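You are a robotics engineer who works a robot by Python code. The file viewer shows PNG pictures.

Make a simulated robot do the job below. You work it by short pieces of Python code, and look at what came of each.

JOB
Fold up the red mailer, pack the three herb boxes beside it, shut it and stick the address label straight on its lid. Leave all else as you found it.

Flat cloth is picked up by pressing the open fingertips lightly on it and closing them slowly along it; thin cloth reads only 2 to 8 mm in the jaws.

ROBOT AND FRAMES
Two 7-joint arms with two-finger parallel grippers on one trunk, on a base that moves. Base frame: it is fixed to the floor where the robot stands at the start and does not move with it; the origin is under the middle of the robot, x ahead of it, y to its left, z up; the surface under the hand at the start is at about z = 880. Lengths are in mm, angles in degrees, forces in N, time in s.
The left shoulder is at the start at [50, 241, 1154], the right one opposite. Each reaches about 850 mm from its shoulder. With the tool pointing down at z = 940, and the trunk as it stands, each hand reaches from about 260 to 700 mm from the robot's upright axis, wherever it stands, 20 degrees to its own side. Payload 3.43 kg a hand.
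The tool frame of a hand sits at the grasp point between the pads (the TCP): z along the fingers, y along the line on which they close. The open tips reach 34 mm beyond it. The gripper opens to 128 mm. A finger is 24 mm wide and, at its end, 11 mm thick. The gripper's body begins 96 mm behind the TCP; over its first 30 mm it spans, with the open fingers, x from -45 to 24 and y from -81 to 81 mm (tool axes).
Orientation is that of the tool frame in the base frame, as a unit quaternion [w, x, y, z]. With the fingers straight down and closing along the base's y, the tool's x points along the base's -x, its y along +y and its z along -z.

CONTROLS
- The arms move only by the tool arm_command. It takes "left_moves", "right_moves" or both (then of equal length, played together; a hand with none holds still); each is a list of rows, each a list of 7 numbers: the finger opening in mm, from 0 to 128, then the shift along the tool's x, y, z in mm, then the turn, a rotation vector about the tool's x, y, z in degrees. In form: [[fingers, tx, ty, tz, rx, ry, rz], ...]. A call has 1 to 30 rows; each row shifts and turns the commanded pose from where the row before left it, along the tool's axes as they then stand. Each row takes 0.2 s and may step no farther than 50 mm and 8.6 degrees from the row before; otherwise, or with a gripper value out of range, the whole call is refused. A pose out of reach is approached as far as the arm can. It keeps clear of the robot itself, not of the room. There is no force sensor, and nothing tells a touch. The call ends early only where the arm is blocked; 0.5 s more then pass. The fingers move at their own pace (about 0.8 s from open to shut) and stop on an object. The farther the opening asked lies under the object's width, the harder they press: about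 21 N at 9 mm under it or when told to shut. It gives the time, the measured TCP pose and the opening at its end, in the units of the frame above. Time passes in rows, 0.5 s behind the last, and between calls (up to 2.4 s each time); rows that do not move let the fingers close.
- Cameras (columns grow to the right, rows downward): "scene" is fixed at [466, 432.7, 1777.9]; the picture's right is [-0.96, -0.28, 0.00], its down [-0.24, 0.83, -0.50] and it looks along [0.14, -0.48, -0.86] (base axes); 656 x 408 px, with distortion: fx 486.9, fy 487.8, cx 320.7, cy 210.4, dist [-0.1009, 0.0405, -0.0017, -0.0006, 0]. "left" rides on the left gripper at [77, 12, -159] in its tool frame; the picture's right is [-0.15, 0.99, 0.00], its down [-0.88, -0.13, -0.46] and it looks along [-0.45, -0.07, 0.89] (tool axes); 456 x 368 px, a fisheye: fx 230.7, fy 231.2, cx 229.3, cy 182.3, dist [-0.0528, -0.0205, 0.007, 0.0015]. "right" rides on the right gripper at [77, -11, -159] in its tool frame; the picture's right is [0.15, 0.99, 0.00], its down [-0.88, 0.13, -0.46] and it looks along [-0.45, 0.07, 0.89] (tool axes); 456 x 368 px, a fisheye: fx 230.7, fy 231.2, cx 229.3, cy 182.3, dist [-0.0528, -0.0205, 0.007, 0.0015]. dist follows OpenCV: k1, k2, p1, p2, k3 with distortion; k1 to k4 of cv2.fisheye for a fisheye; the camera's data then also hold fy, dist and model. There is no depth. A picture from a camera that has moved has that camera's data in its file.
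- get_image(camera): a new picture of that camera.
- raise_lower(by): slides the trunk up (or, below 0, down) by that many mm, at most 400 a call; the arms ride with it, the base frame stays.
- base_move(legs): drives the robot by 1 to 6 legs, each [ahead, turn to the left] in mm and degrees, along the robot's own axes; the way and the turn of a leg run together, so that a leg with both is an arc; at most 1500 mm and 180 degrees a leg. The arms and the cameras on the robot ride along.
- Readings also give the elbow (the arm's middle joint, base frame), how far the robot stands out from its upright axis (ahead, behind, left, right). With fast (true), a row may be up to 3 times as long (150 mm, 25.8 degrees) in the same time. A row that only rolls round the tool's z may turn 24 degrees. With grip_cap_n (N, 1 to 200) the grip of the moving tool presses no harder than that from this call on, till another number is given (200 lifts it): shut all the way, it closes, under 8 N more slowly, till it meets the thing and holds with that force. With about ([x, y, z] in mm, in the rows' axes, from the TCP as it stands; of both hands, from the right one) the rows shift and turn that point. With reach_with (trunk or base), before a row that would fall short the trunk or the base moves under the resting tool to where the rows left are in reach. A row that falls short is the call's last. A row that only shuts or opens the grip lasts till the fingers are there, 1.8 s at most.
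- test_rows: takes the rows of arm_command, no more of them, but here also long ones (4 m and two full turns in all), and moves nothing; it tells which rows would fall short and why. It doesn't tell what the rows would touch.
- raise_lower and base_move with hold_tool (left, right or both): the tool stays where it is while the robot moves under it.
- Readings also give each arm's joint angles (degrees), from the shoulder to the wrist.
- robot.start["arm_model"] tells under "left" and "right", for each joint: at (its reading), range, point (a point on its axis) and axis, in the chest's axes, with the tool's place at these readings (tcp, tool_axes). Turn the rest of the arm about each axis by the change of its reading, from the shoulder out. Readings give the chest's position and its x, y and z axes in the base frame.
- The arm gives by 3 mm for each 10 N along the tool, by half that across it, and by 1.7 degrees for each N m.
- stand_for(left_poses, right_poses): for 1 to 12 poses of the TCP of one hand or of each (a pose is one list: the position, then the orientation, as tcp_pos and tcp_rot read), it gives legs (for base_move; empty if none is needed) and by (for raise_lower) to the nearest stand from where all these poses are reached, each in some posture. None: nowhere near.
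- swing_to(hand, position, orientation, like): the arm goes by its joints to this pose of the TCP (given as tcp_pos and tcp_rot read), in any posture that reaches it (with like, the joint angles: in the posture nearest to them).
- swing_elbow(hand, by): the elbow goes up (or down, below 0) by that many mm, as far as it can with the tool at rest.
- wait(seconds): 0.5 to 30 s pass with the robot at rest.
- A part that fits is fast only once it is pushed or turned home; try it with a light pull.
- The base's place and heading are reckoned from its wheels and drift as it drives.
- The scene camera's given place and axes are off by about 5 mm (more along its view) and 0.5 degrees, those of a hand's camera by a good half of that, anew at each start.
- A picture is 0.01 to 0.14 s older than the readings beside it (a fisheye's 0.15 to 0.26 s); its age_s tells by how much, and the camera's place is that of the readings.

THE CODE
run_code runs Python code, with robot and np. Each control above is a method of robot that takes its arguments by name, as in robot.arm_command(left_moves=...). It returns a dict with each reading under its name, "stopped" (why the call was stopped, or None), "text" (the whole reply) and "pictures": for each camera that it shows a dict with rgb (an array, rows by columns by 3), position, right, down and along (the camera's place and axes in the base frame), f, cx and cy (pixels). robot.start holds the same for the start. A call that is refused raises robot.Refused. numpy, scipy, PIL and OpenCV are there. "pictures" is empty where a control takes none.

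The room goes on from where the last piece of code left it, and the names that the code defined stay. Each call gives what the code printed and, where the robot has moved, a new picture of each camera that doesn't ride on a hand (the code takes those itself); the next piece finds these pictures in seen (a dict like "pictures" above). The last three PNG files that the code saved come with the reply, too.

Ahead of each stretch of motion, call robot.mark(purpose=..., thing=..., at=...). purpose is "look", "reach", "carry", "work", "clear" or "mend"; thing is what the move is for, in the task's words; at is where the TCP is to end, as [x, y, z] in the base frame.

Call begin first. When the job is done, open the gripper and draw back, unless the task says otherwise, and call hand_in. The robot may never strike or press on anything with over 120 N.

Request:
begin()

```text
The code runs in /workdir/runs/start0.
time_s: 0.0
left_tcp_pos: [484.4, 261.8, 1103.8]
left_tcp_rot: [0.0, -0.001, 1.0, 0.0]
left_gripper_width: 128.1
left_joint angles: [115.0, 44.8, -92.7, 86.2, -72.9, 105.9, -136.5]
left_elbow: [263.8, 443.3, 1250.3]
right_tcp_pos: [421.2, -131.5, 1171.3]
right_tcp_rot: [0.0, 0.001, 1.0, -0.001]
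right_gripper_width: 128.0
right_joint angles: [118.3, 29.7, -81.6, 89.4, -63.9, 111.4, -113.4]
right_elbow: [296.1, -377.7, 1290.0]
trunk travel left (down, up): [-325.0, 76.0]
robot x, y, heading: [3.4, 0.8, 0.1]
stands out: [532.0, 280.0, 509.0, 443.0]
chest position: [-0.3, -0.1, 1153.8]
chest axes: [[1.0, 0.0, 0.0], [0.0, 1.0, 0.0], [0.0, 0.0, 1.0]]
at 0 s; pictures: scene
```

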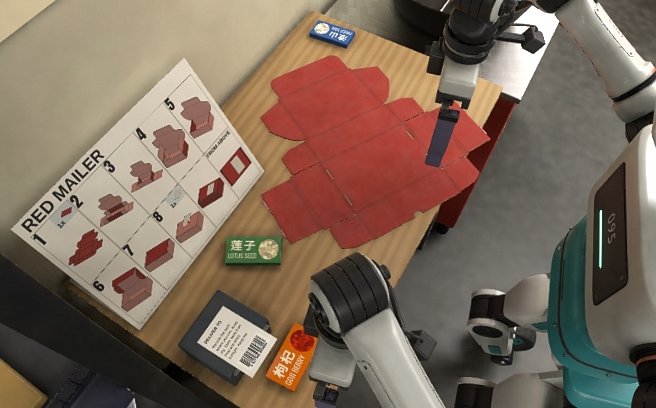

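```python
import cv2, os, json
from PIL import Image
print(os.getcwd())
print({k:v for k,v in robot.start.items() if k not in('pictures','text')})
P={}
for c in ['scene','left','right']:
    r=robot.get_image(camera=c); p=r['pictures'][c]; P[c]=p
    print(c,{k:v for k,v in p.items() if k!='rgb'})
    im=Image.fromarray(p['rgb']); s=2 if c=='scene' else 2
    im.resize((im.width*s,im.height*s),Image.LANCZOS).save(f'{c}0.png')
```

```text
/workdir/runs/start0
{'stopped': None, 'time_s': 0.0, 'left_tcp_pos': [484.4, 261.8, 1103.8], 'left_tcp_rot': [0.0, -0.001, 1.0, 0.0], 'left_gripper_width': 128.1, 'left_joint angles': [115.0, 44.8, -92.7, 86.2, -72.9, 105.9, -136.5], 'left_elbow': [263.8, 443.3, 1250.3], 'right_tcp_pos': [421.2, -131.5, 1171.3], 'right_tcp_rot': [0.0, 0.001, 1.0, -0.001], 'right_gripper_width': 128.0, 'right_joint angles': [118.3, 29.7, -81.6, 89.4, -63.9, 111.4, -113.4], 'right_elbow': [296.1, -377.7, 1290.0], 'trunk travel left (down, up)': [-325.0, 76.0], 'robot x, y, heading': [3.4, 0.8, 0.1], 'stands out': [532.0, 280.0, 509.0, 443.0], 'chest position': [-0.3, -0.1, 1153.8], 'chest axes': [[1.0, 0.0, 0.0], [0.0, 1.0, 0.0], [0.0, 0.0, 1.0]], 'arm_model': {'left': {'at': [114.99, 44.77, -92.7, 86.2, -72.89, 105.86, -136.49], 'range': [[-66.0, 170.0], [-23.0, 147.0], [-147.0, 147.0], [2.0, 144.0], [-164.0, 164.0], [-115.0, 115.0], [-172.0, 172.0]], 'point': [[50.0, 176.8, 0.0], [50.0, 241.2, 0.0], [109.8, 306.6, 27.9], [262.6, 445.3, 98.1], [341.7, 396.8, 130.0], [484.2, 262.0, 185.8], [484.2, 262.0, 130.8]], 'axis': [[0.0, -1.0, 0.0], [-0.4224, 0.0, 0.9064], [-0.6435, -0.7042, -0.2999], [0.3918, 0.0335, -0.9194], [-0.6988, 0.6609, -0.2738], [0.6873, 0.7264, -0.0007], [0.0001, 0.0008, 1.0]], 'slides': [False, False, False, False, False, False, False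], 'tcp': [484.2, 261.8, -50.2], 'tool_axes': [[-1.0, -0.0016, 0.0001], [-0.0016, 1.0, -0.0008], [-0.0001, -0.0008, -1.0]]}, 'right': {'at': [118.34, 29.67, -81.59, 89.4, -63.95, 111.44, -113.39], 'range': [[-66.0, 170.0], [-23.0, 147.0], [-147.0, 147.0], [2.0, 144.0], [-164.0, 164.0], [-115.0, 115.0], [-172.0, 172.0]], 'point': [[50.0, -176.7, 0.0], [50.0, -241.1, 0.0], [121.1, -287.2, 38.4], [294.3, -377.4, 135.1], [345.0, -305.5, 178.4], [420.4, -131.2, 252.9], [420.4, -131.2, 197.9]], 'axis': [[0.0, -1.0, 0.0], [0.4748, 0.0, -0.8801], [0.7647, -0.495, 0.4125], [-0.5333, -0.127, 0.8363], [0.3696, 0.8543, 0.3655], [-0.9178, 0.397, 0.0001], [-0.0001, 0.0, -1.0]], 'slides': [False, False, False, False, False, False, False], 'tcp': [420.4, -131.2, 16.9], 'tool_axes': [[-1.0, 0.0001, 0.0001], [0.0001, 1.0, 0.0], [-0.0001, 0.0, -1.0]]}}}
scene {'position': array([ 466. ,  432.7, 1777.9]), 'right': array([-0.9592, -0.2828,  0.    ]), 'down': array([-0.2446,  0.8296, -0.5019]), 'along': array([ 0.1419, -0.4814, -0.8649]), 'f': 486.9, 'cx': 320.7, 'cy': 210.4, 'fy': 487.8, 'dist': array([-0.1009,  0.0405, -0.0017, -0.0006,  0.    ]), 'model': 'radial', 'age_s': 0.034}
left {'position': array([ 406.9,  272.3, 1263.7]), 'right': array([ 0.1434,  0.9897, -0.0017]), 'down': array([ 0.8814, -0.1269,  0.4549]), 'along': array([ 0.45  , -0.0668, -0.8905]), 'f': 230.7, 'cx': 229.3, 'cy': 182.3, 'fy': 231.2, 'dist': array([-0.0528, -0.0205,  0.007 ,  0.0015]), 'model': 'fisheye', 'age_s': 0.163}
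right {'position': array([ 343.8, -142.3, 1330. ]), 'right': array([-1.458e-01,  9.893e-01,  1.000e-04]), 'down': array([0.8806, 0.1297, 0.4557]), 'along': array([ 0.4509,  0.0666, -0.8901]), 'f': 230.7, 'cx': 229.3, 'cy': 182.3, 'fy': 231.2, 'dist': array([-0.0528, -0.0205,  0.007 ,  0.0015]), 'model': 'fisheye', 'age_s': 0.231}
at 0 s; pictures: scene0.png, left0.png, right0.png
```

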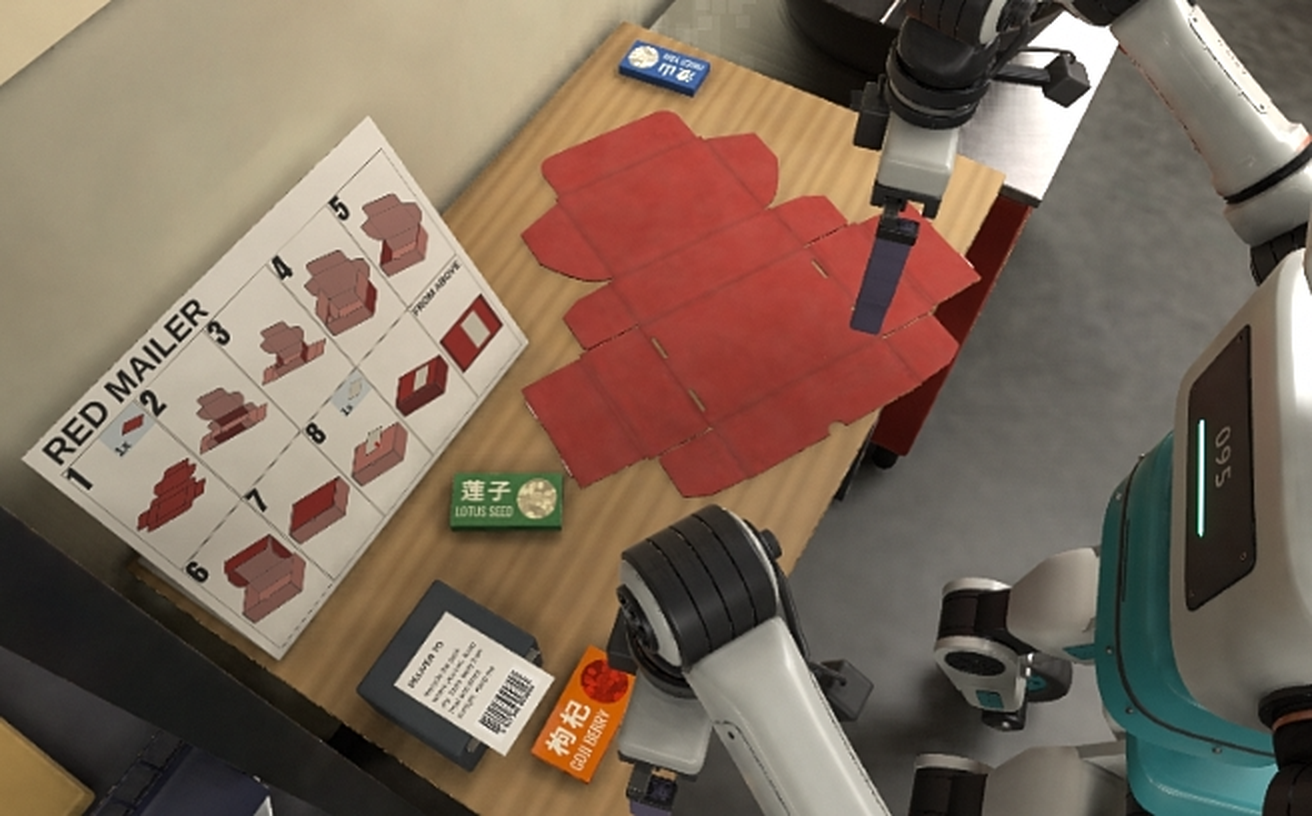

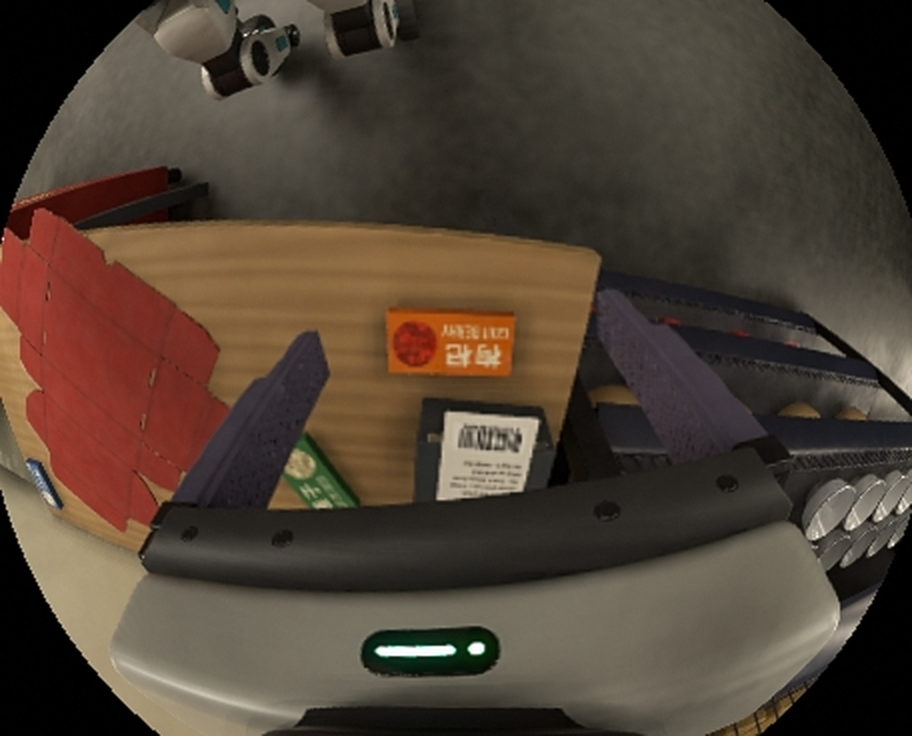

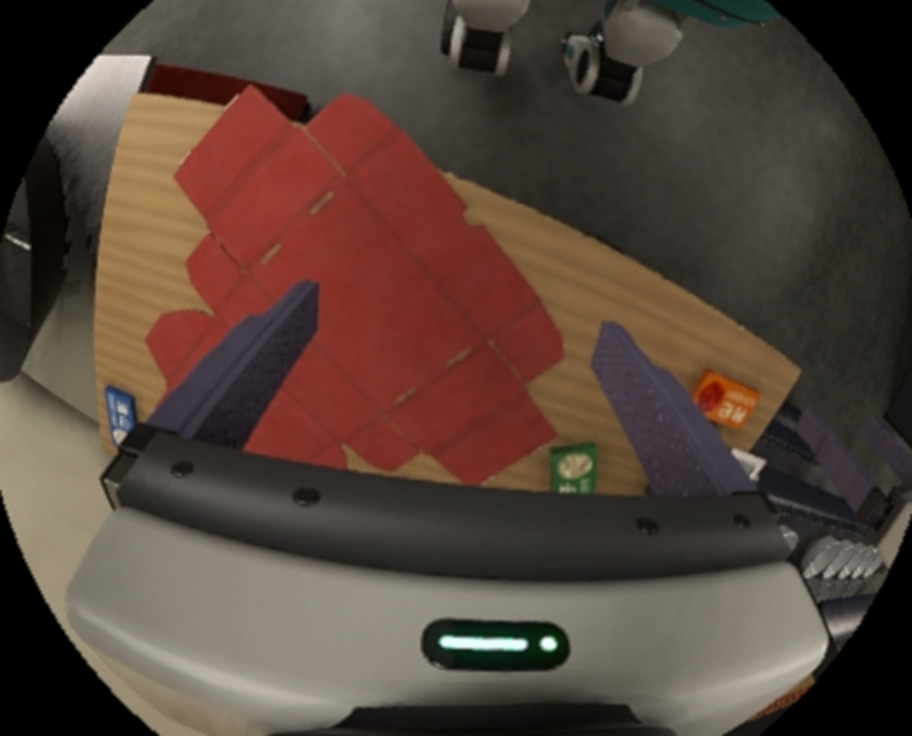

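```python
from scipy.spatial.transform import Rotation as Rot
def proj(p,X):
    X=np.asarray(X,float); sh=X.shape[:-1]; X=X.reshape(-1,3)-p['position']
    x=X@p['right']; y=X@p['down']; z=X@p['along']; d=p['dist']
    if p['model']=='fisheye':
        r=np.hypot(x,y); th=np.arctan2(r,z); t2=th*th
        td=th*(1+d[0]*t2+d[1]*t2**2+d[2]*t2**3+d[3]*t2**4); s=td/np.maximum(r,1e-9)
        u=x*s; v=y*s
    else:
        a=x/z;b=y/z;r2=a*a+b*b;k=1+d[0]*r2+d[1]*r2*r2+d[4]*r2**3
        u=a*k+2*d[2]*a*b+d[3]*(r2+2*a*a); v=b*k+d[2]*(r2+2*b*b)+2*d[3]*a*b
    return np.stack([p['f']*u+p['cx'],p['fy']*v+p['cy']],-1).reshape(*sh,2)
def ray(p,uv):
    uv=np.asarray(uv,float).reshape(-1,1,2)
    K=np.array([[p['f'],0,p['cx']],[0,p['fy'],p['cy']],[0,0,1]])
    if p['model']=='fisheye':
        u=(uv[:,0,0]-p['cx'])/p['f']; v=(uv[:,0,1]-p['cy'])/p['fy']; td=np.hypot(u,v); th=td.copy(); d=p['dist']
        for _ in range(30):
            t2=th*th; th=td/(1+d[0]*t2+d[1]*t2**2+d[2]*t2**3+d[3]*t2**4)
        s=np.sin(th)/np.maximum(td,1e-9); D=np.stack([u*s,v*s,np.cos(th)],-1)
    else:
        n=cv2.undistortPoints(uv,K,np.array(p['dist'])).reshape(-1,2); D=np.c_[n,np.ones(len(n))]
    W=D[:,0:1]*p['right']+D[:,1:2]*p['down']+D[:,2:3]*p['along']
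    return W/np.linalg.norm(W,axis=1,keepdims=True)
def onz(p,uv,z):
    W=ray(p,uv); t=(z-p['position'][2])/W[:,2]
    return p['position']+W*t[:,None]
def tri(lst):
    A=np.zeros((3,3));b=np.zeros(3)
    for p,uv in lst:
        w=ray(p,uv)[0]; M=np.eye(3)-np.outer(w,w); A+=M; b+=M@p['position']
    X=np.linalg.solve(A,b)
    return X,[float(np.linalg.norm(np.cross(X-p['position'],ray(p,uv)[0]))) for p,uv in lst]
def ortho(p,z,x0,x1,y0,y1,s=1.5,grid=50):
    # picture up = +x, picture left = +y
    xs=np.arange(x1,x0,-1/s); ys=np.arange(y1,y0,-1/s)
    X,Y=np.meshgrid(xs,ys,indexing='ij'); uv=proj(p,np.stack([X,Y,np.full_like(X,z)],-1)).astype(np.float32)
    im=cv2.remap(p['rgb'],uv[...,0],uv[...,1],cv2.INTER_CUBIC).copy()
    if grid:
        for x in np.arange(np.ceil(x0/grid)*grid,x1,grid):
            r=int(round((x1-x)*s)); cv2.line(im,(0,r),(8,r),(255,255,0),1); cv2.putText(im,str(int(x)),(10,r+4),0,0.4,(255,255,0),1)
            for y in np.arange(np.ceil(y0/grid)*grid,y1,grid):
                c=int(round((y1-y)*s)); cv2.drawMarker(im,(c,r),(0,255,255),cv2.MARKER_CROSS,5,1)
        for y in np.arange(np.ceil(y0/grid)*grid,y1,grid):
            c=int(round((y1-y)*s)); cv2.putText(im,str(int(y)),(c-12,12),0,0.4,(255,255,0),1)
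    return im
def save(im,n): Image.fromarray(im).save(n)
def crop(p,u0,v0,u1,v1,s=4):
    return cv2.resize(p['rgb'][v0:v1,u0:u1],None,fx=s,fy=s,interpolation=cv2.INTER_CUBIC)
save(ortho(P['scene'],880,250,950,-560,460,1.4),'o_scene.png')
save(ortho(P['right'],880,250,950,-560,460,1.4),'o_right.png')
src=np.float32([[11,230],[184,58],[264,172],[139,329]]); dst=np.float32([[0,0],[1400,0],[1400,900],[0,900]])
H=cv2.getPerspectiveTransform(src,dst)
save(cv2.warpPerspective(P['scene']['rgb'],H,(1400,900),flags=cv2.INTER_CUBIC),'sheet.png')
```

```text
at 0 s; pictures: o_scene.png, o_right.png, sheet.png
```

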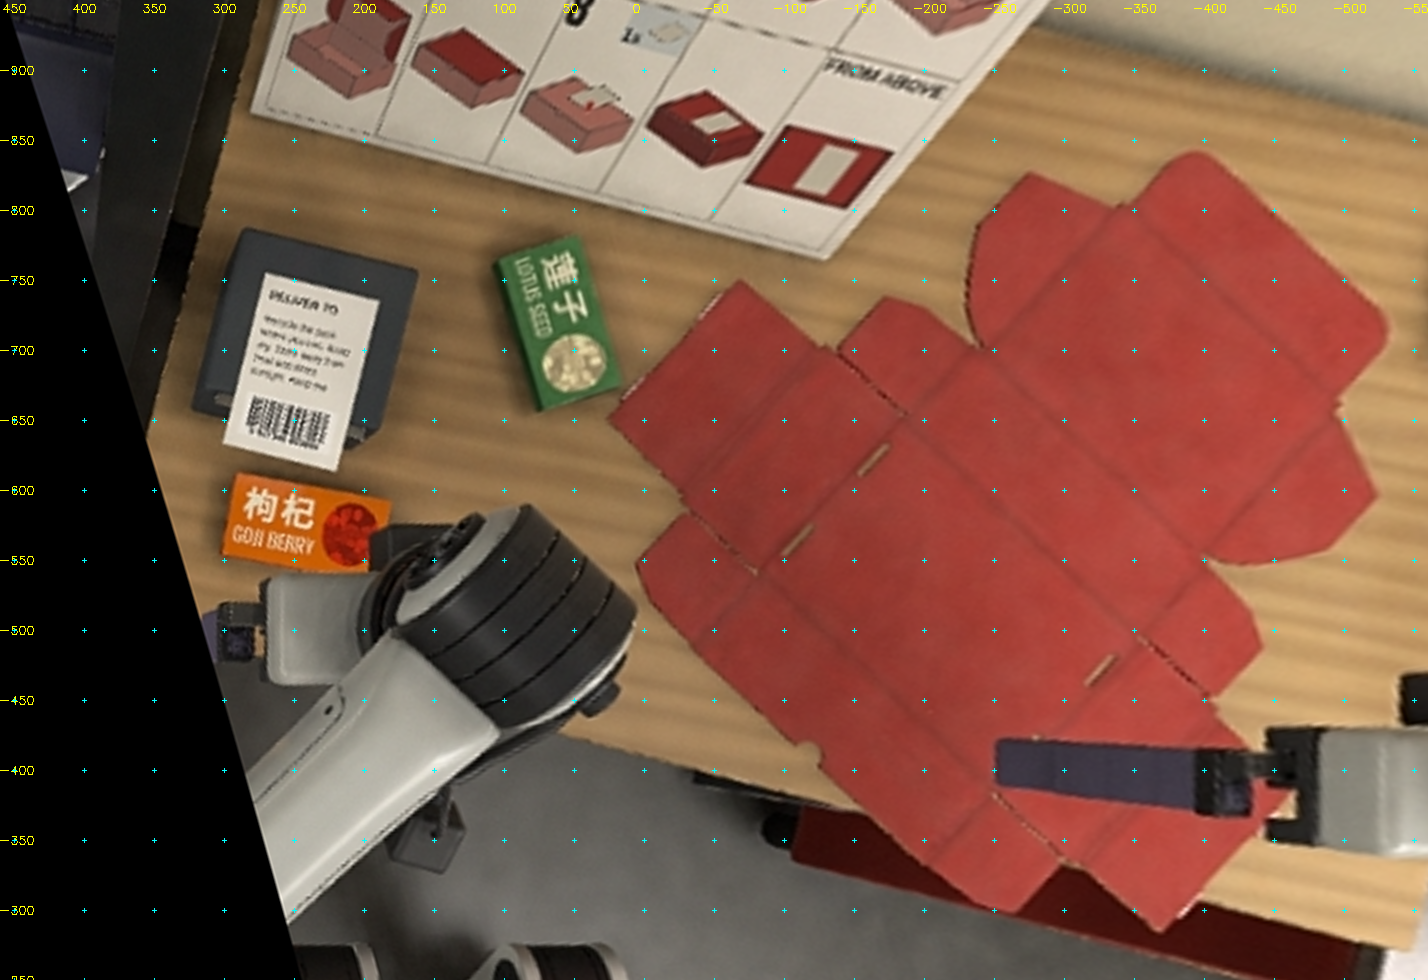

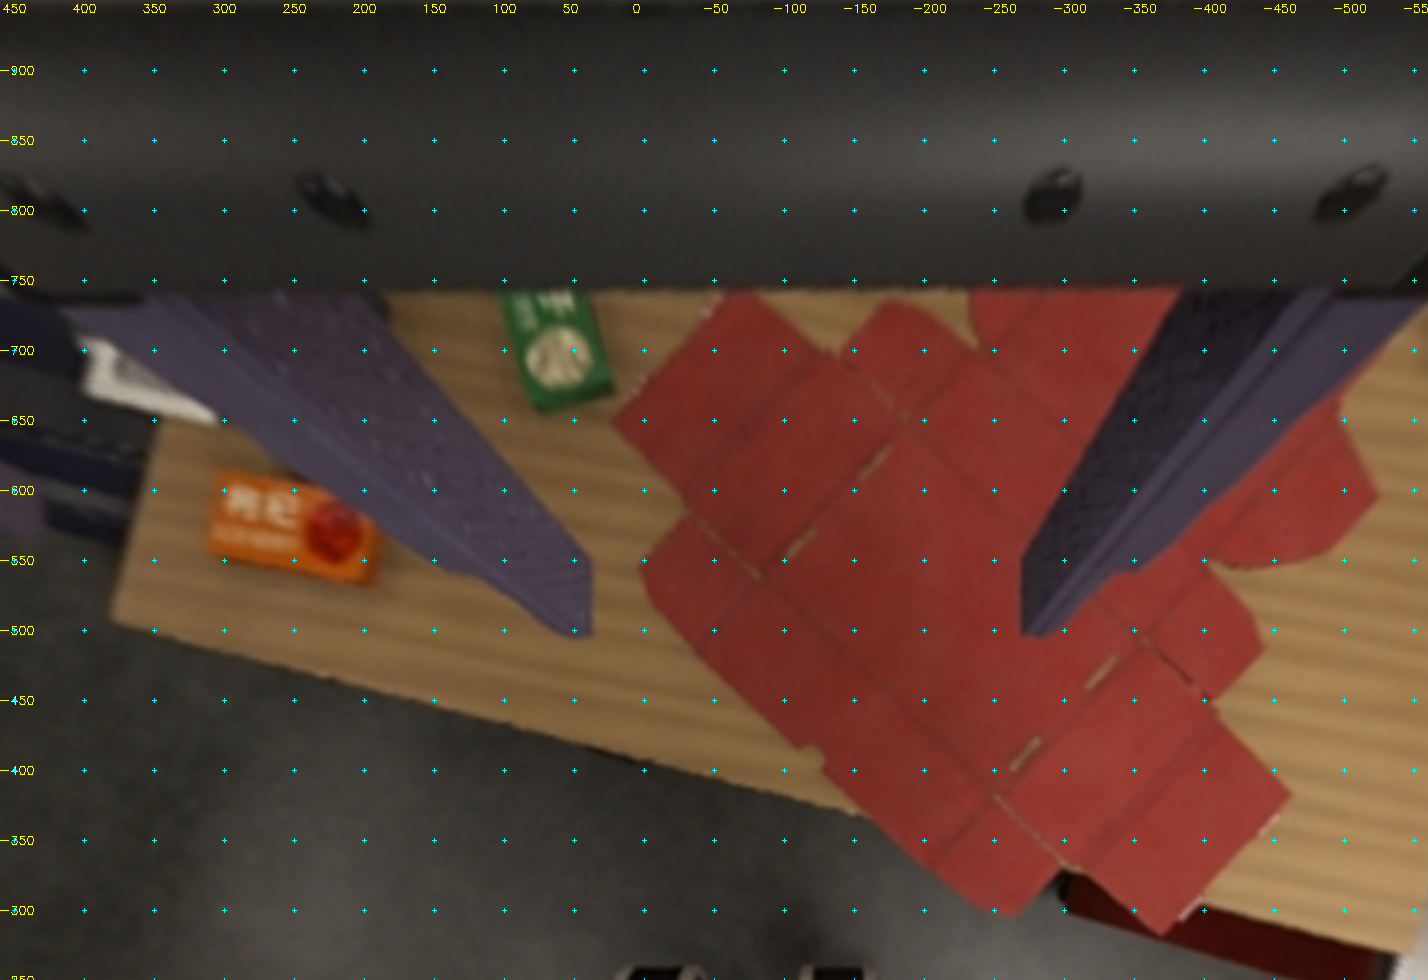

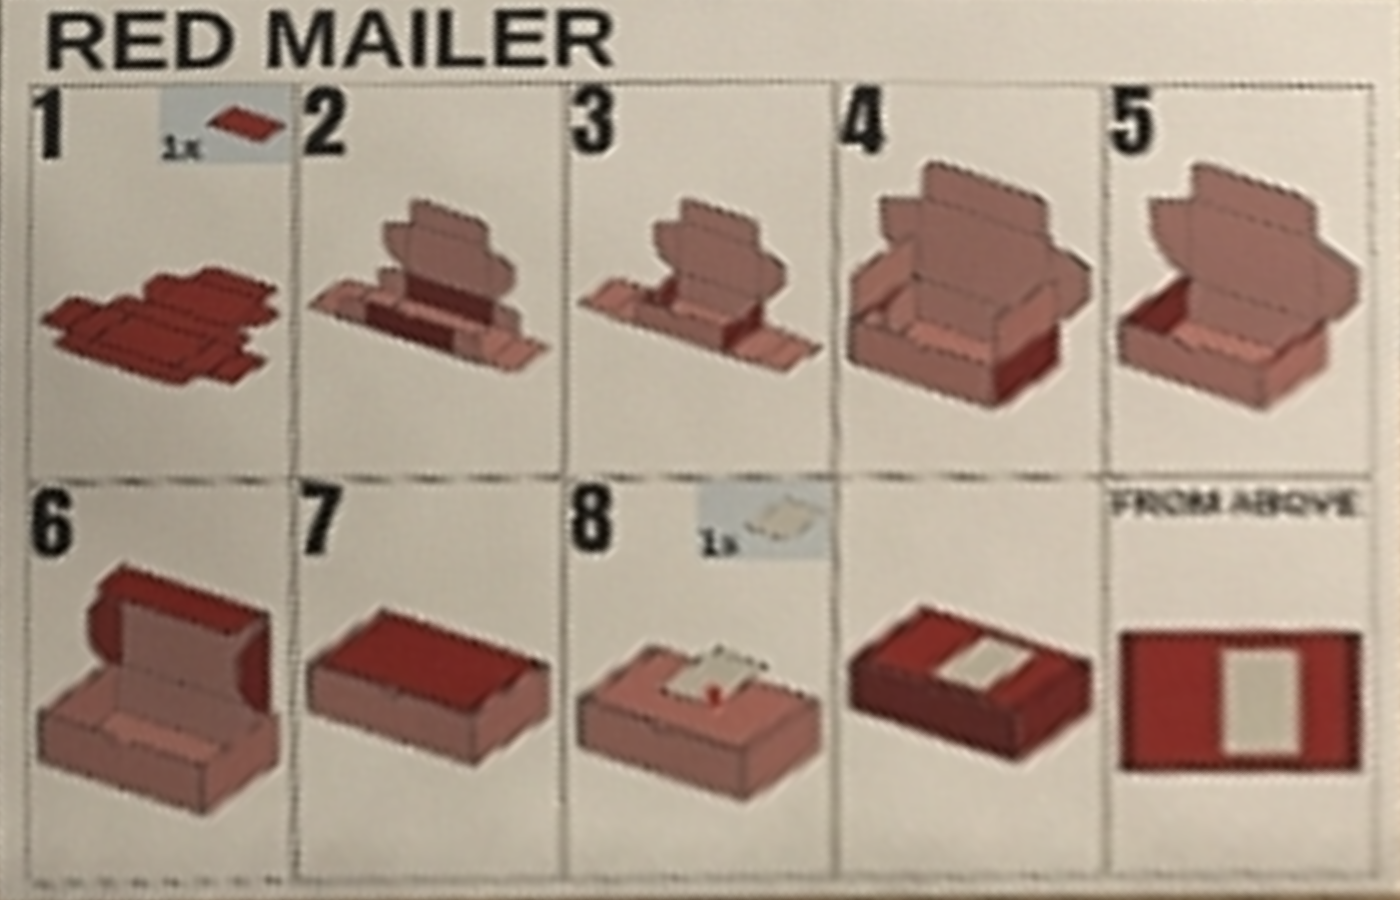

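```python
def frame(o,ang):
    a=np.radians(ang); R=np.array([[np.cos(a),-np.sin(a),0],[np.sin(a),np.cos(a),0],[0,0,1]]); return np.array(o,float),R
def orthoF(p,F,z,x0,x1,y0,y1,s=2,grid=20,gain=None):
    o,R=F
    xs=np.arange(x1,x0,-1/s); ys=np.arange(y1,y0,-1/s)
    X,Y=np.meshgrid(xs,ys,indexing='ij'); W=np.stack([X,Y,np.full_like(X,z)],-1)@R.T+o
    uv=proj(p,W).astype(np.float32)
    im=cv2.remap(p['rgb'],uv[...,0],uv[...,1],cv2.INTER_CUBIC).copy()
    if gain:
        g=im.astype(np.float32); b=cv2.GaussianBlur(g,(0,0),8*s/2); im=np.clip(b+gain*(g-b),0,255).astype(np.uint8)
    if grid:
        for x in np.arange(np.ceil(x0/grid)*grid,x1,grid):
            r=int(round((x1-x)*s)); cv2.putText(im,str(int(x)),(2,r+4),0,0.4,(255,255,0),1)
            for y in np.arange(np.ceil(y0/grid)*grid,y1,grid):
                c=int(round((y1-y)*s)); cv2.drawMarker(im,(c,r),(0,255,255),cv2.MARKER_CROSS,3,1)
        for y in np.arange(np.ceil(y0/grid)*grid,y1,grid):
            c=int(round((y1-y)*s)); cv2.putText(im,str(int(y)),(c-12,12),0,0.35,(255,255,0),1)
    return im
F0=frame([518,-219,880],-42.9)
save(orthoF(P['scene'],F0,1,-170,390,-300,300,2,20,2.5),'a.png')
save(orthoF(P['right'],F0,1,-170,390,-300,300,2,20,2.5),'b.png')
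save(orthoF(P['left'],F0,1,-170,390,-300,300,2,20,2.5),'c.png')
```

```text
at 0 s; pictures: a.png, b.png, c.png
```

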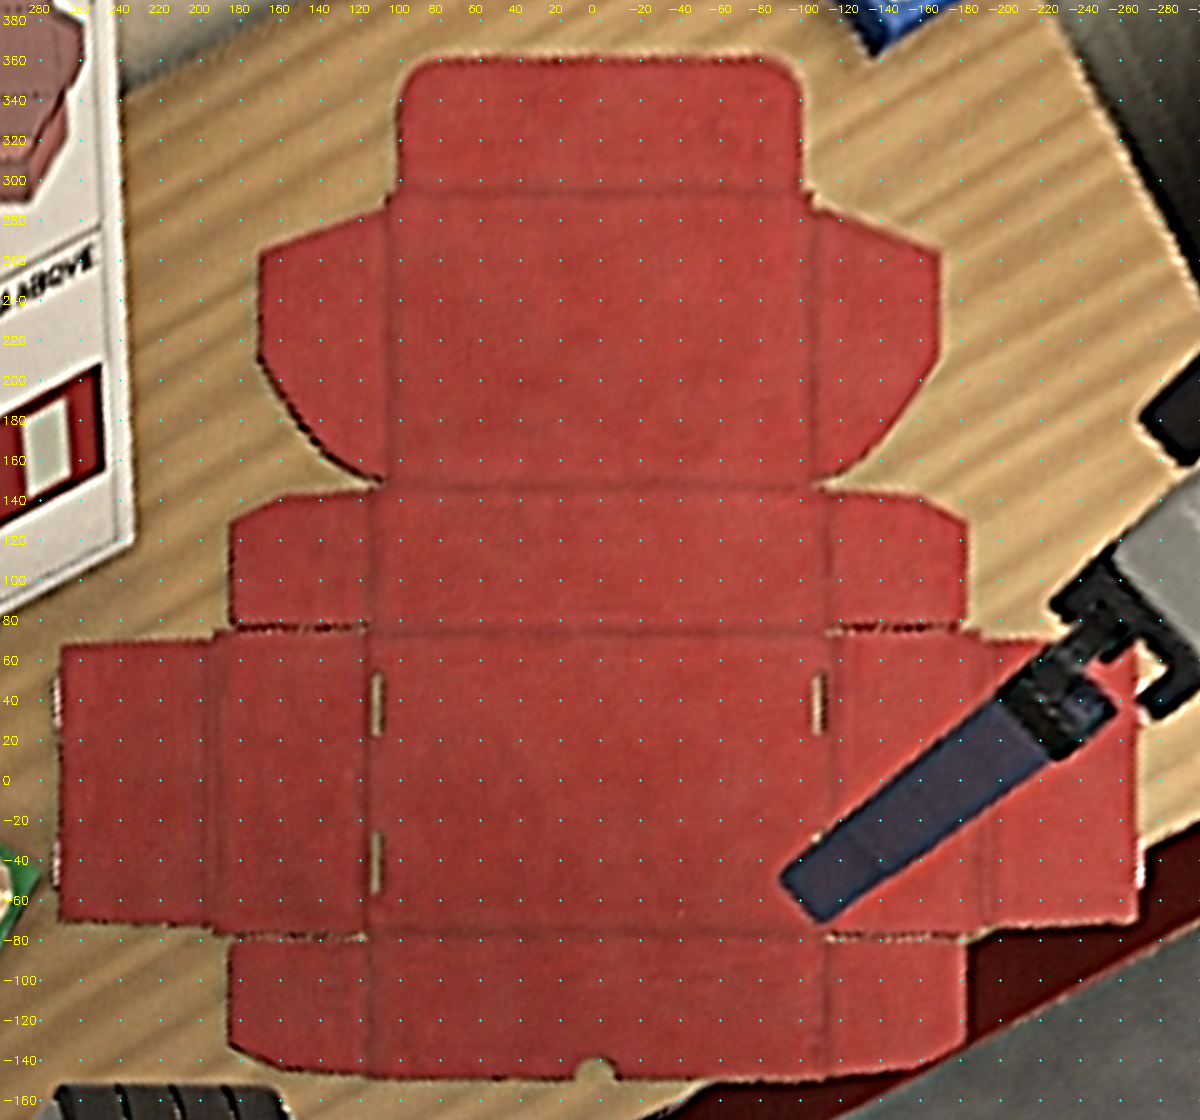

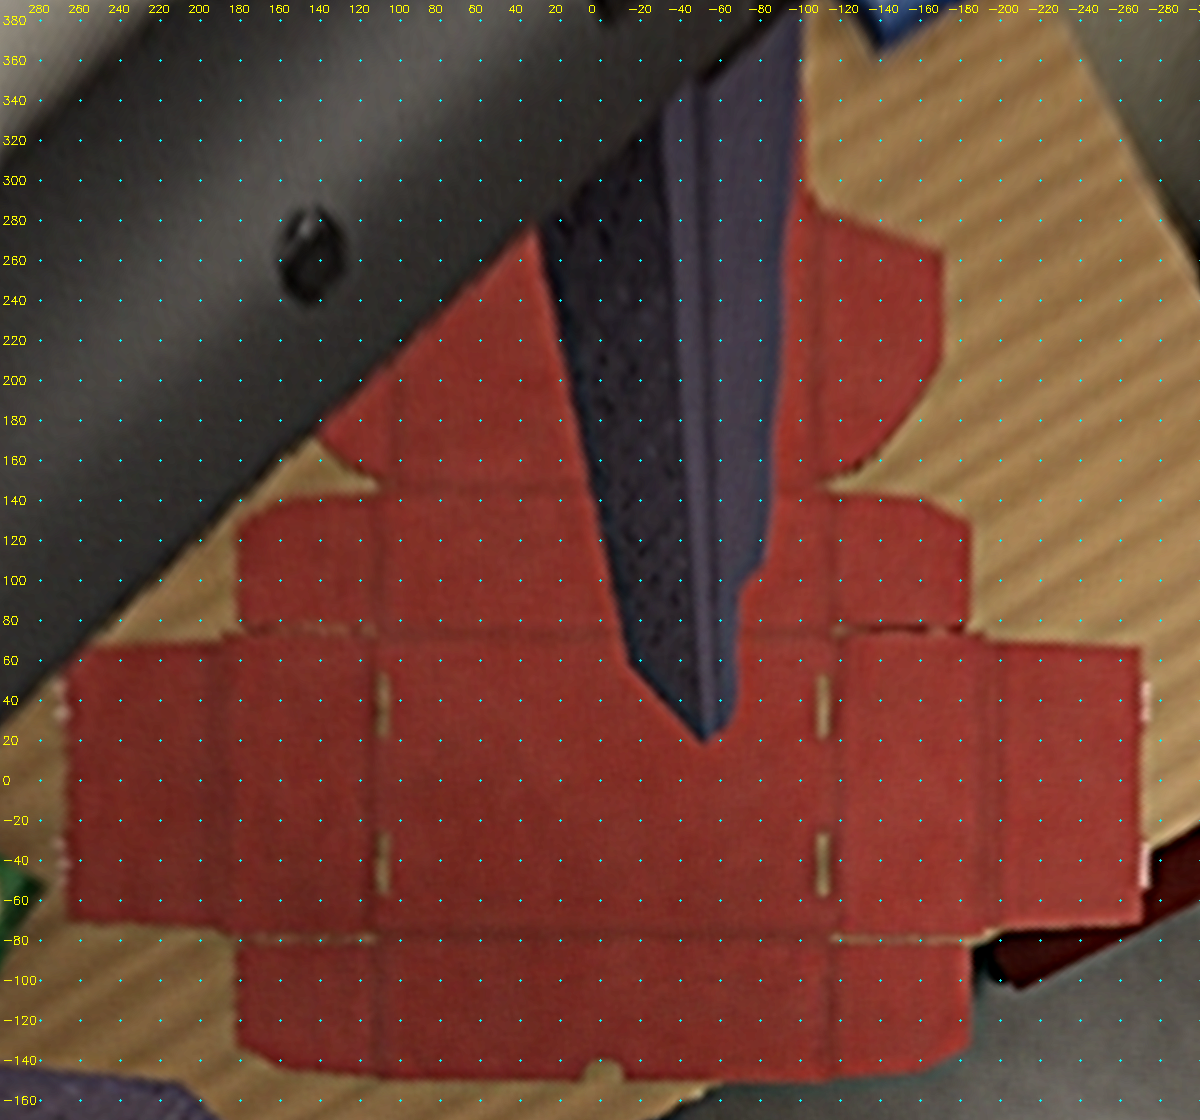

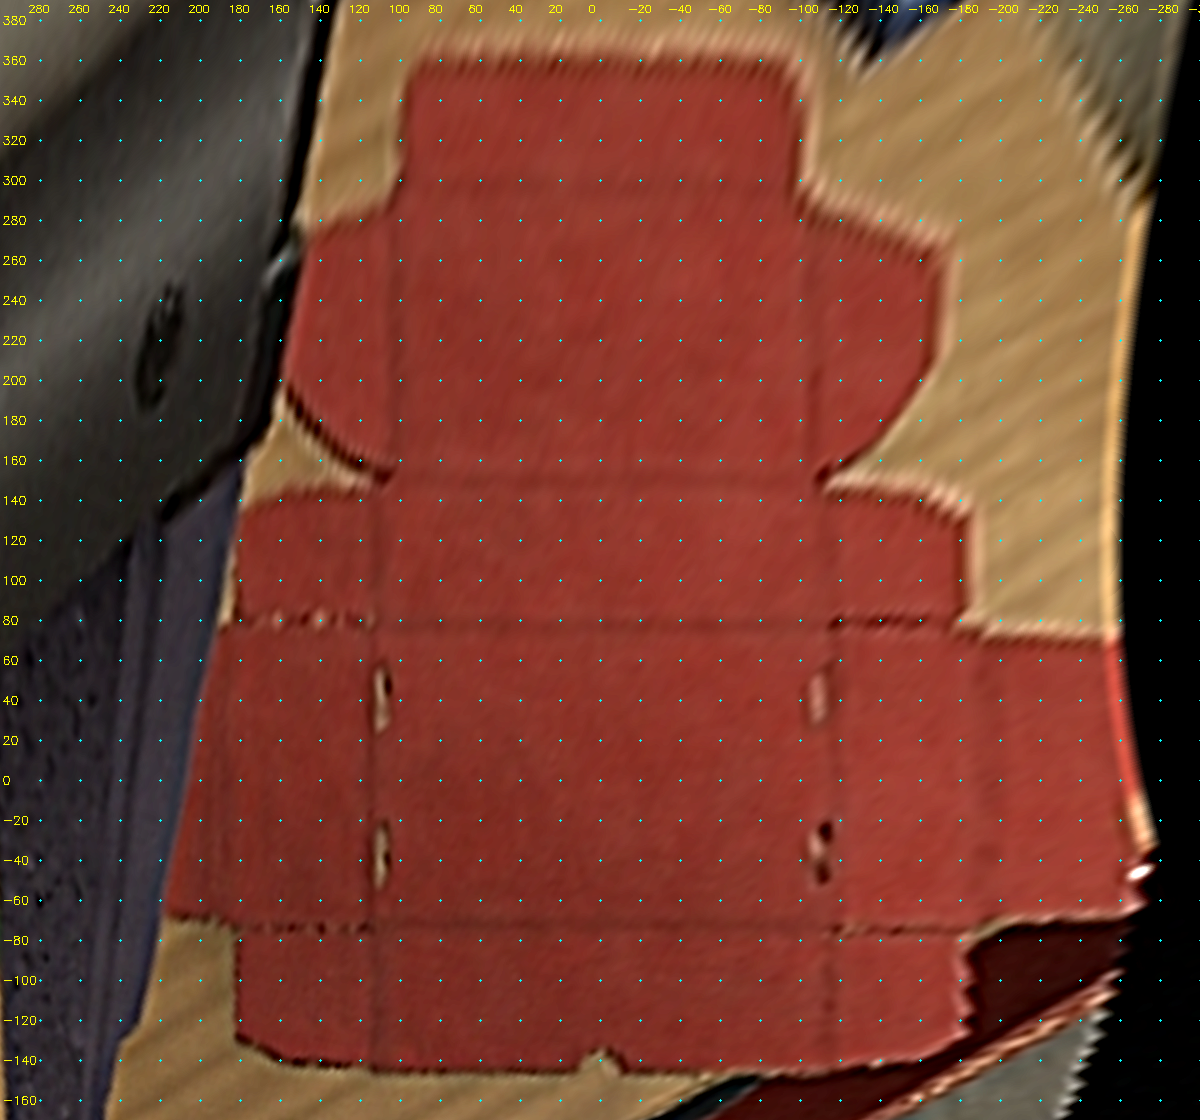

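```python
S=P['scene'];Lp=P['left'];Rp=P['right']
print('FL corner',tri([(Lp,(300,125.5)),(Rp,(400.5,185))]))
print('FR corner',tri([(S,(502,87)),(Rp,(67,47.5))]))
print('BR corner',onz(S,(312,10.5),880))
print('wheel R',tri([(S,(488,310)),(Rp,(240,27)),(Lp,(113,38))]))
print('wheel front', onz(S,[(468,310),(457,395)],100))
print('steel',tri([(S,(520,103)),(Rp,(77,29))]))
FT=frame([410,0,880],-14.4)
save(orthoF(S,FT,0,-120,680,-680,480,1.2,50),'a.png')
save(np.hstack([crop(S,295,5,375,60,8)[:440],crop(S,215,225,295,280,8)[:440]]),'b.png')
save(np.hstack([crop(S,170,280,330,400,5),crop(Lp,180,140,300,260,5)]),'c.png')
```

```text
FL corner (array([508.22460788, 382.32184509, 879.77125525]), [0.15632744420367428, 0.15632744420366224])
FR corner (array([ 274.74685386, -529.59302278,  895.60696086]), [0.1800624493480773, 0.18006244934803062])
BR corner [[ 822.91055113 -690.75264669  880.        ]]
wheel R (array([ 140.96751921, -130.85442843,  454.38339028]), [10.838050436715571, 3.9912300315792053, 7.754718216604675])
wheel front [[ 114.04902093 -253.35348049  100.        ]
 [ 105.09882639   51.33295962  100.        ]]
steel (array([ 206.69300722, -575.39742249,  812.30899432]), [2.6401678111354863, 2.6401678111353424])
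at 0 s; pictures: a.png, b.png, c.png
```

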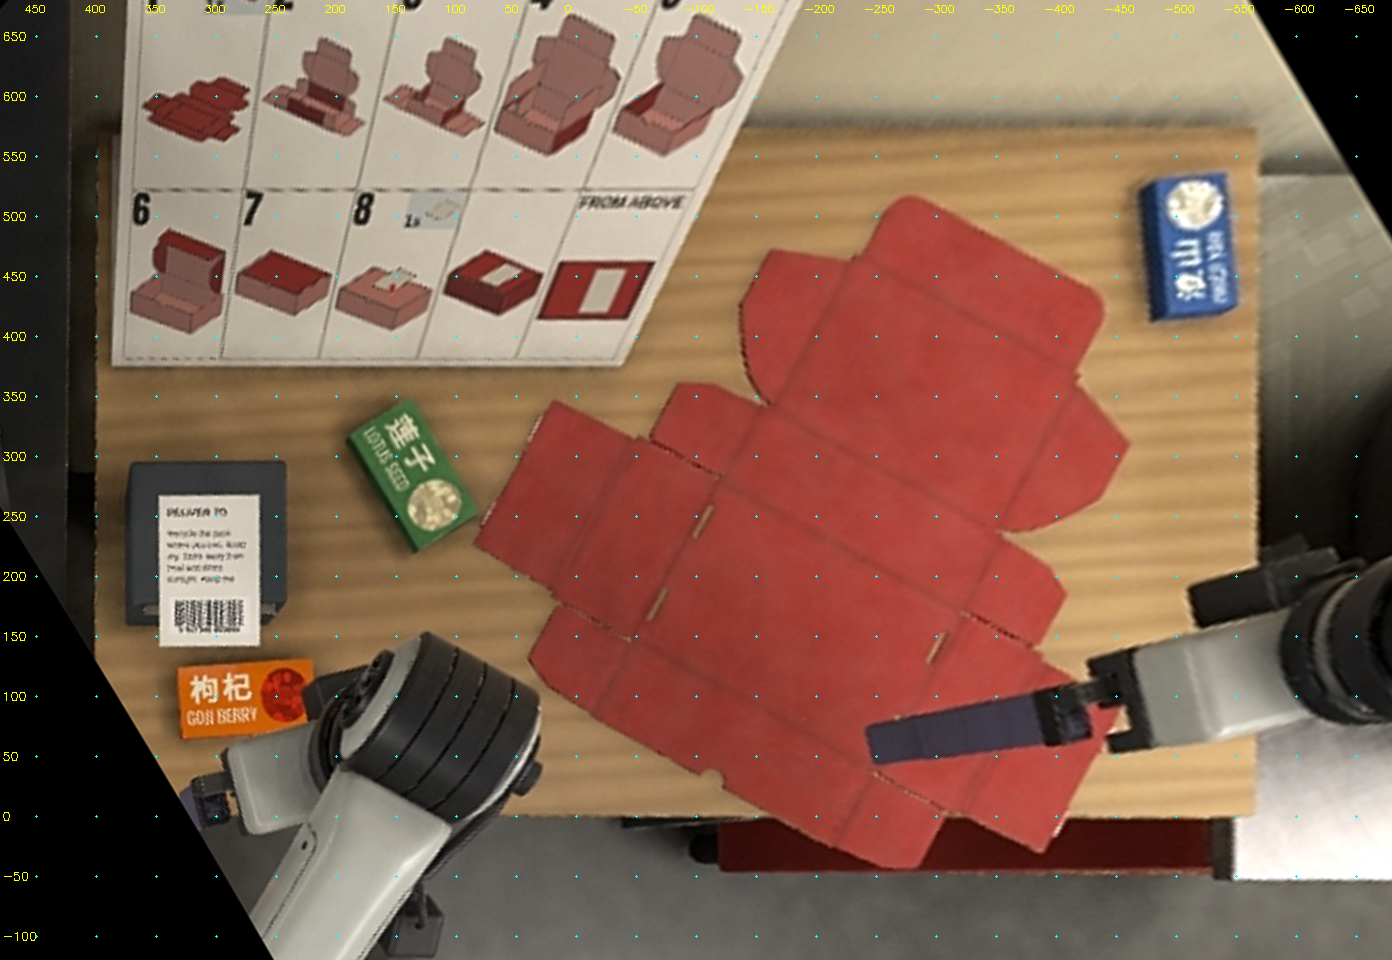

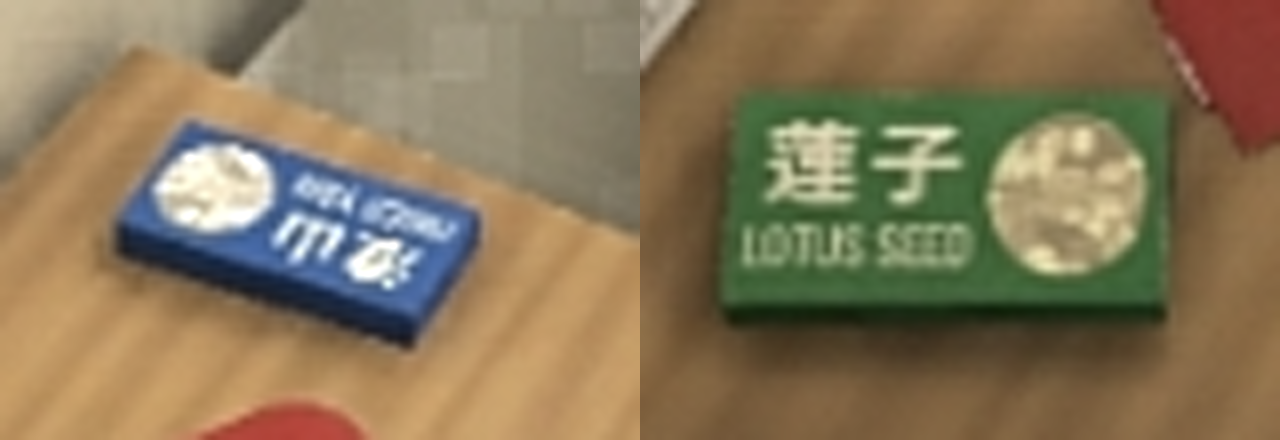

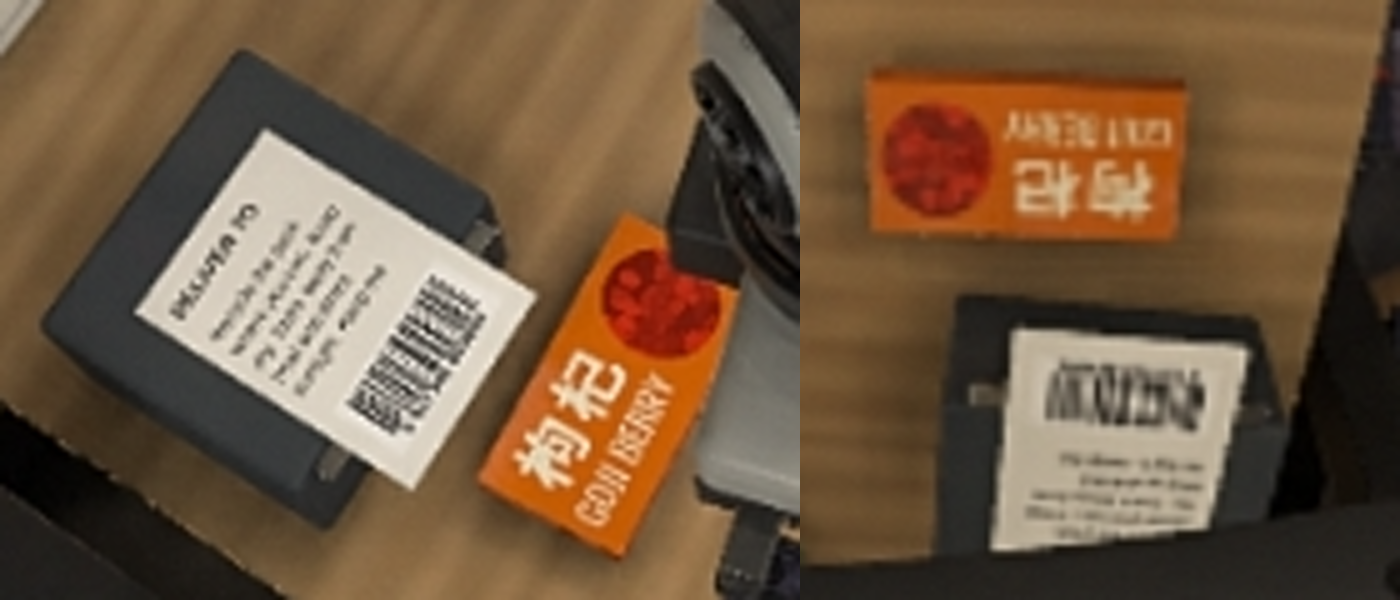

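```python
from scipy.interpolate import PchipInterpolator
np.set_printoptions(precision=1,suppress=True,linewidth=160)
def q2R(q): return Rot.from_quat([q[1],q[2],q[3],q[0]]).as_matrix()
def R2q(R): q=Rot.from_matrix(R).as_quat(); return [float(q[3]),float(q[0]),float(q[1]),float(q[2])]
def unit(v): v=np.asarray(v,float); return v/np.linalg.norm(v)
def Rzy(z,y): z=unit(z); y=unit(np.asarray(y,float)-z*np.dot(y,z)); return np.c_[np.cross(y,z),y,z]
def Rzx(z,x): z=unit(z); x=unit(np.asarray(x,float)-z*np.dot(x,z)); return np.c_[x,np.cross(z,x),z]
def rot(ax,deg): return Rot.from_rotvec(unit(ax)*np.radians(deg)).as_matrix()
sd=lambda a:np.sin(np.radians(a)); cd=lambda a:np.cos(np.radians(a))
last=robot.start
cmd={h:(np.array(last[h+'_tcp_pos']),q2R(last[h+'_tcp_rot']),128.) for h in('left','right')}
def W(F,p): return F[0]+F[1]@np.asarray(p,float)
def Lc(F,p): return (np.asarray(p,float)-F[0])@F[1]
def pose(F,pt,Rl,g,off=(0,0,34)):
    "tool point off (tool axes) at pt (frame F), tool axes Rl (frame F)"
    R=F[1]@Rl; return (W(F,pt)-R@np.array(off,float),R,float(g))
def spline(start,wps):
    "wps: list of (pose,nrows) -> poses per row, smooth, at rest at both ends"
    Ps=[start]+[w[0] for w in wps]; t=np.r_[0,np.cumsum([w[1] for w in wps])].astype(float)
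    Rm=Ps[len(Ps)//2][1]
    Y=np.array([np.r_[p[0],Rot.from_matrix(Rm.T@p[1]).as_rotvec(),p[2]] for p in Ps])
    f=PchipInterpolator(np.r_[-1,t,t[-1]+1],np.vstack([Y[0],Y,Y[-1]]))
    out=[]
    for k in range(1,int(t[-1])+1):
        y=f(k); out.append((y[:3],Rm@Rot.from_rotvec(y[3:6]).as_matrix(),float(np.clip(y[6],0,128))))
    return out
def torows(start,poses):
    rows=[];p,R,_=start
    for q,Q,g in poses:
        rows.append([float(g)]+[float(a) for a in R.T@(q-p)]+[float(a) for a in np.degrees(Rot.from_matrix(R.T@Q).as_rotvec())]); p,R=q,Q
    return rows
def mx(rows): a=np.array(rows); return round(np.linalg.norm(a[:,1:4],axis=1).max(),1),round(np.linalg.norm(a[:,4:],axis=1).max(),1)
def meas(h): return np.array(last[h+'_tcp_pos']),q2R(last[h+'_tcp_rot']),last[h+'_gripper_width']
def report(F=None):
    for h in('left','right'):
        p,R,g=meas(h); e=p-cmd[h][0]; er=np.degrees(Rot.from_matrix(R@cmd[h][1].T).as_rotvec())
        tip=p+R[:,2]*34
        if F is not None: tip=Lc(F,tip); e=e@F[1]; er=er@F[1]
        print(h,'tip',tip,'err',e,'rot err',er,'g',g,'q',last[h+'_joint angles'],'elb',last[h+'_elbow'])
    print('t',last['time_s'],'stopped',last['stopped'],'chest',last['chest position'])
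def prep(L,R):
    n=max(len(L or []),len(R or [])); kw={}; ends={}
    for h,ps in(('left',L),('right',R)):
        if ps: ps=list(ps)+[ps[-1]]*(n-len(ps)); kw[h+'_moves']=torows(cmd[h],ps); ends[h]=ps
    return n,kw,ends
def test(L=None,R=None):
    n,kw,_=prep(L,R); print(n,{k:mx(v) for k,v in kw.items()}); r=robot.test_rows(**kw); print(r['text'])
def go(L=None,R=None,**opt):
    global last
    n,kw,ends=prep(L,R)
    for k,v in kw.items():
        m=mx(v); assert m[0]<=50 and m[1]<=8.6,(k,m)
    for i in range(0,n,30):
        last=robot.arm_command(**{k:v[i:i+30] for k,v in kw.items()},**opt)
        for h in ends: cmd[h]=ends[h][min(i+30,n)-1]
        if last['stopped']: print('STOPPED',last['text']); break
    return last
def mark(purpose,thing,ps): robot.mark(purpose=purpose,thing=thing,at=[float(a) for a in ps[-1][0]])
def pic(c):
    P[c]=robot.get_image(camera=c)['pictures'][c]; return P[c]
def show(cs=('left','right'),s=2):
    for c in cs:
        p=pic(c); save(cv2.resize(p['rgb'],None,fx=s,fy=s,interpolation=cv2.INTER_CUBIC),c+'.png')
P0=dict(P)
F=frame([518,-219,880],-42.9)
U,V,Z=np.eye(3)
Rhold=Rzy(U*sd(35)-Z*cd(35),V)
Lpre=pose(F,[-30,0,30],Rhold,128,(12,0,34))
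Rv=Rzx(-Z,V)
Rpre=pose(F,[230,-180,30],Rv,0,(12,0,34))
Ls=spline(cmd['left'],[(Lpre,24)]); Rs=spline(cmd['right'],[(Rpre,24)])
test(Ls,Rs)
print(Lpre[0],Rpre[0])
```

```text
24 {'left_moves': (np.float64(30.0), np.float64(3.4)), 'right_moves': (np.float64(29.1), np.float64(8.3))}
every row is in reach
[ 488.9 -192.   944.7] [ 555.8 -516.2  944. ]
at 0 s; pictures: scene
```

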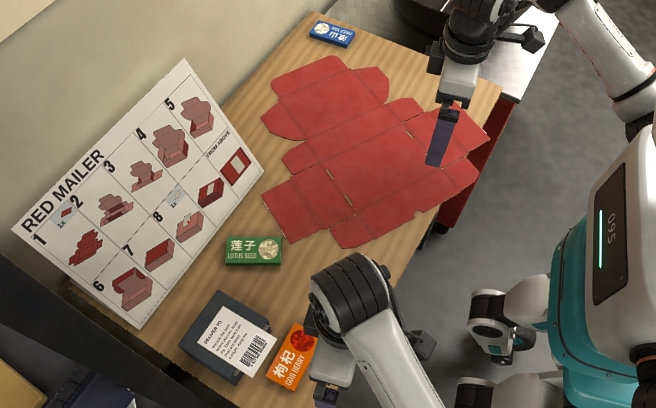

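```python
mark('reach','red mailer',Rs)
go(Ls,Rs); report(F); show()
```

```text
left tip [-20.8  -0.3  36.9] err [-0.7 -0.4 -0. ] rot err [-0.1 -0.   0.2] g 128.1 q [95.8, -4.8, -98.9, 83.5, -111.3, 58.2, -125.1] elb [355.1, 194.4, 1176.2]
right tip [ 228.5 -190.9   28.3] err [-1.3  1.1 -1.7] rot err [-0.1  0.3  0.3] g 0.1 q [102.9, 49.7, -113.4, 45.9, -74.5, 86.6, -53.4] elb [260.7, -466.8, 1194.5]
t 5.3 stopped None chest [0.4, -0.4, 1151.9]
at 5 s; pictures: scene, left.png, right.png
```

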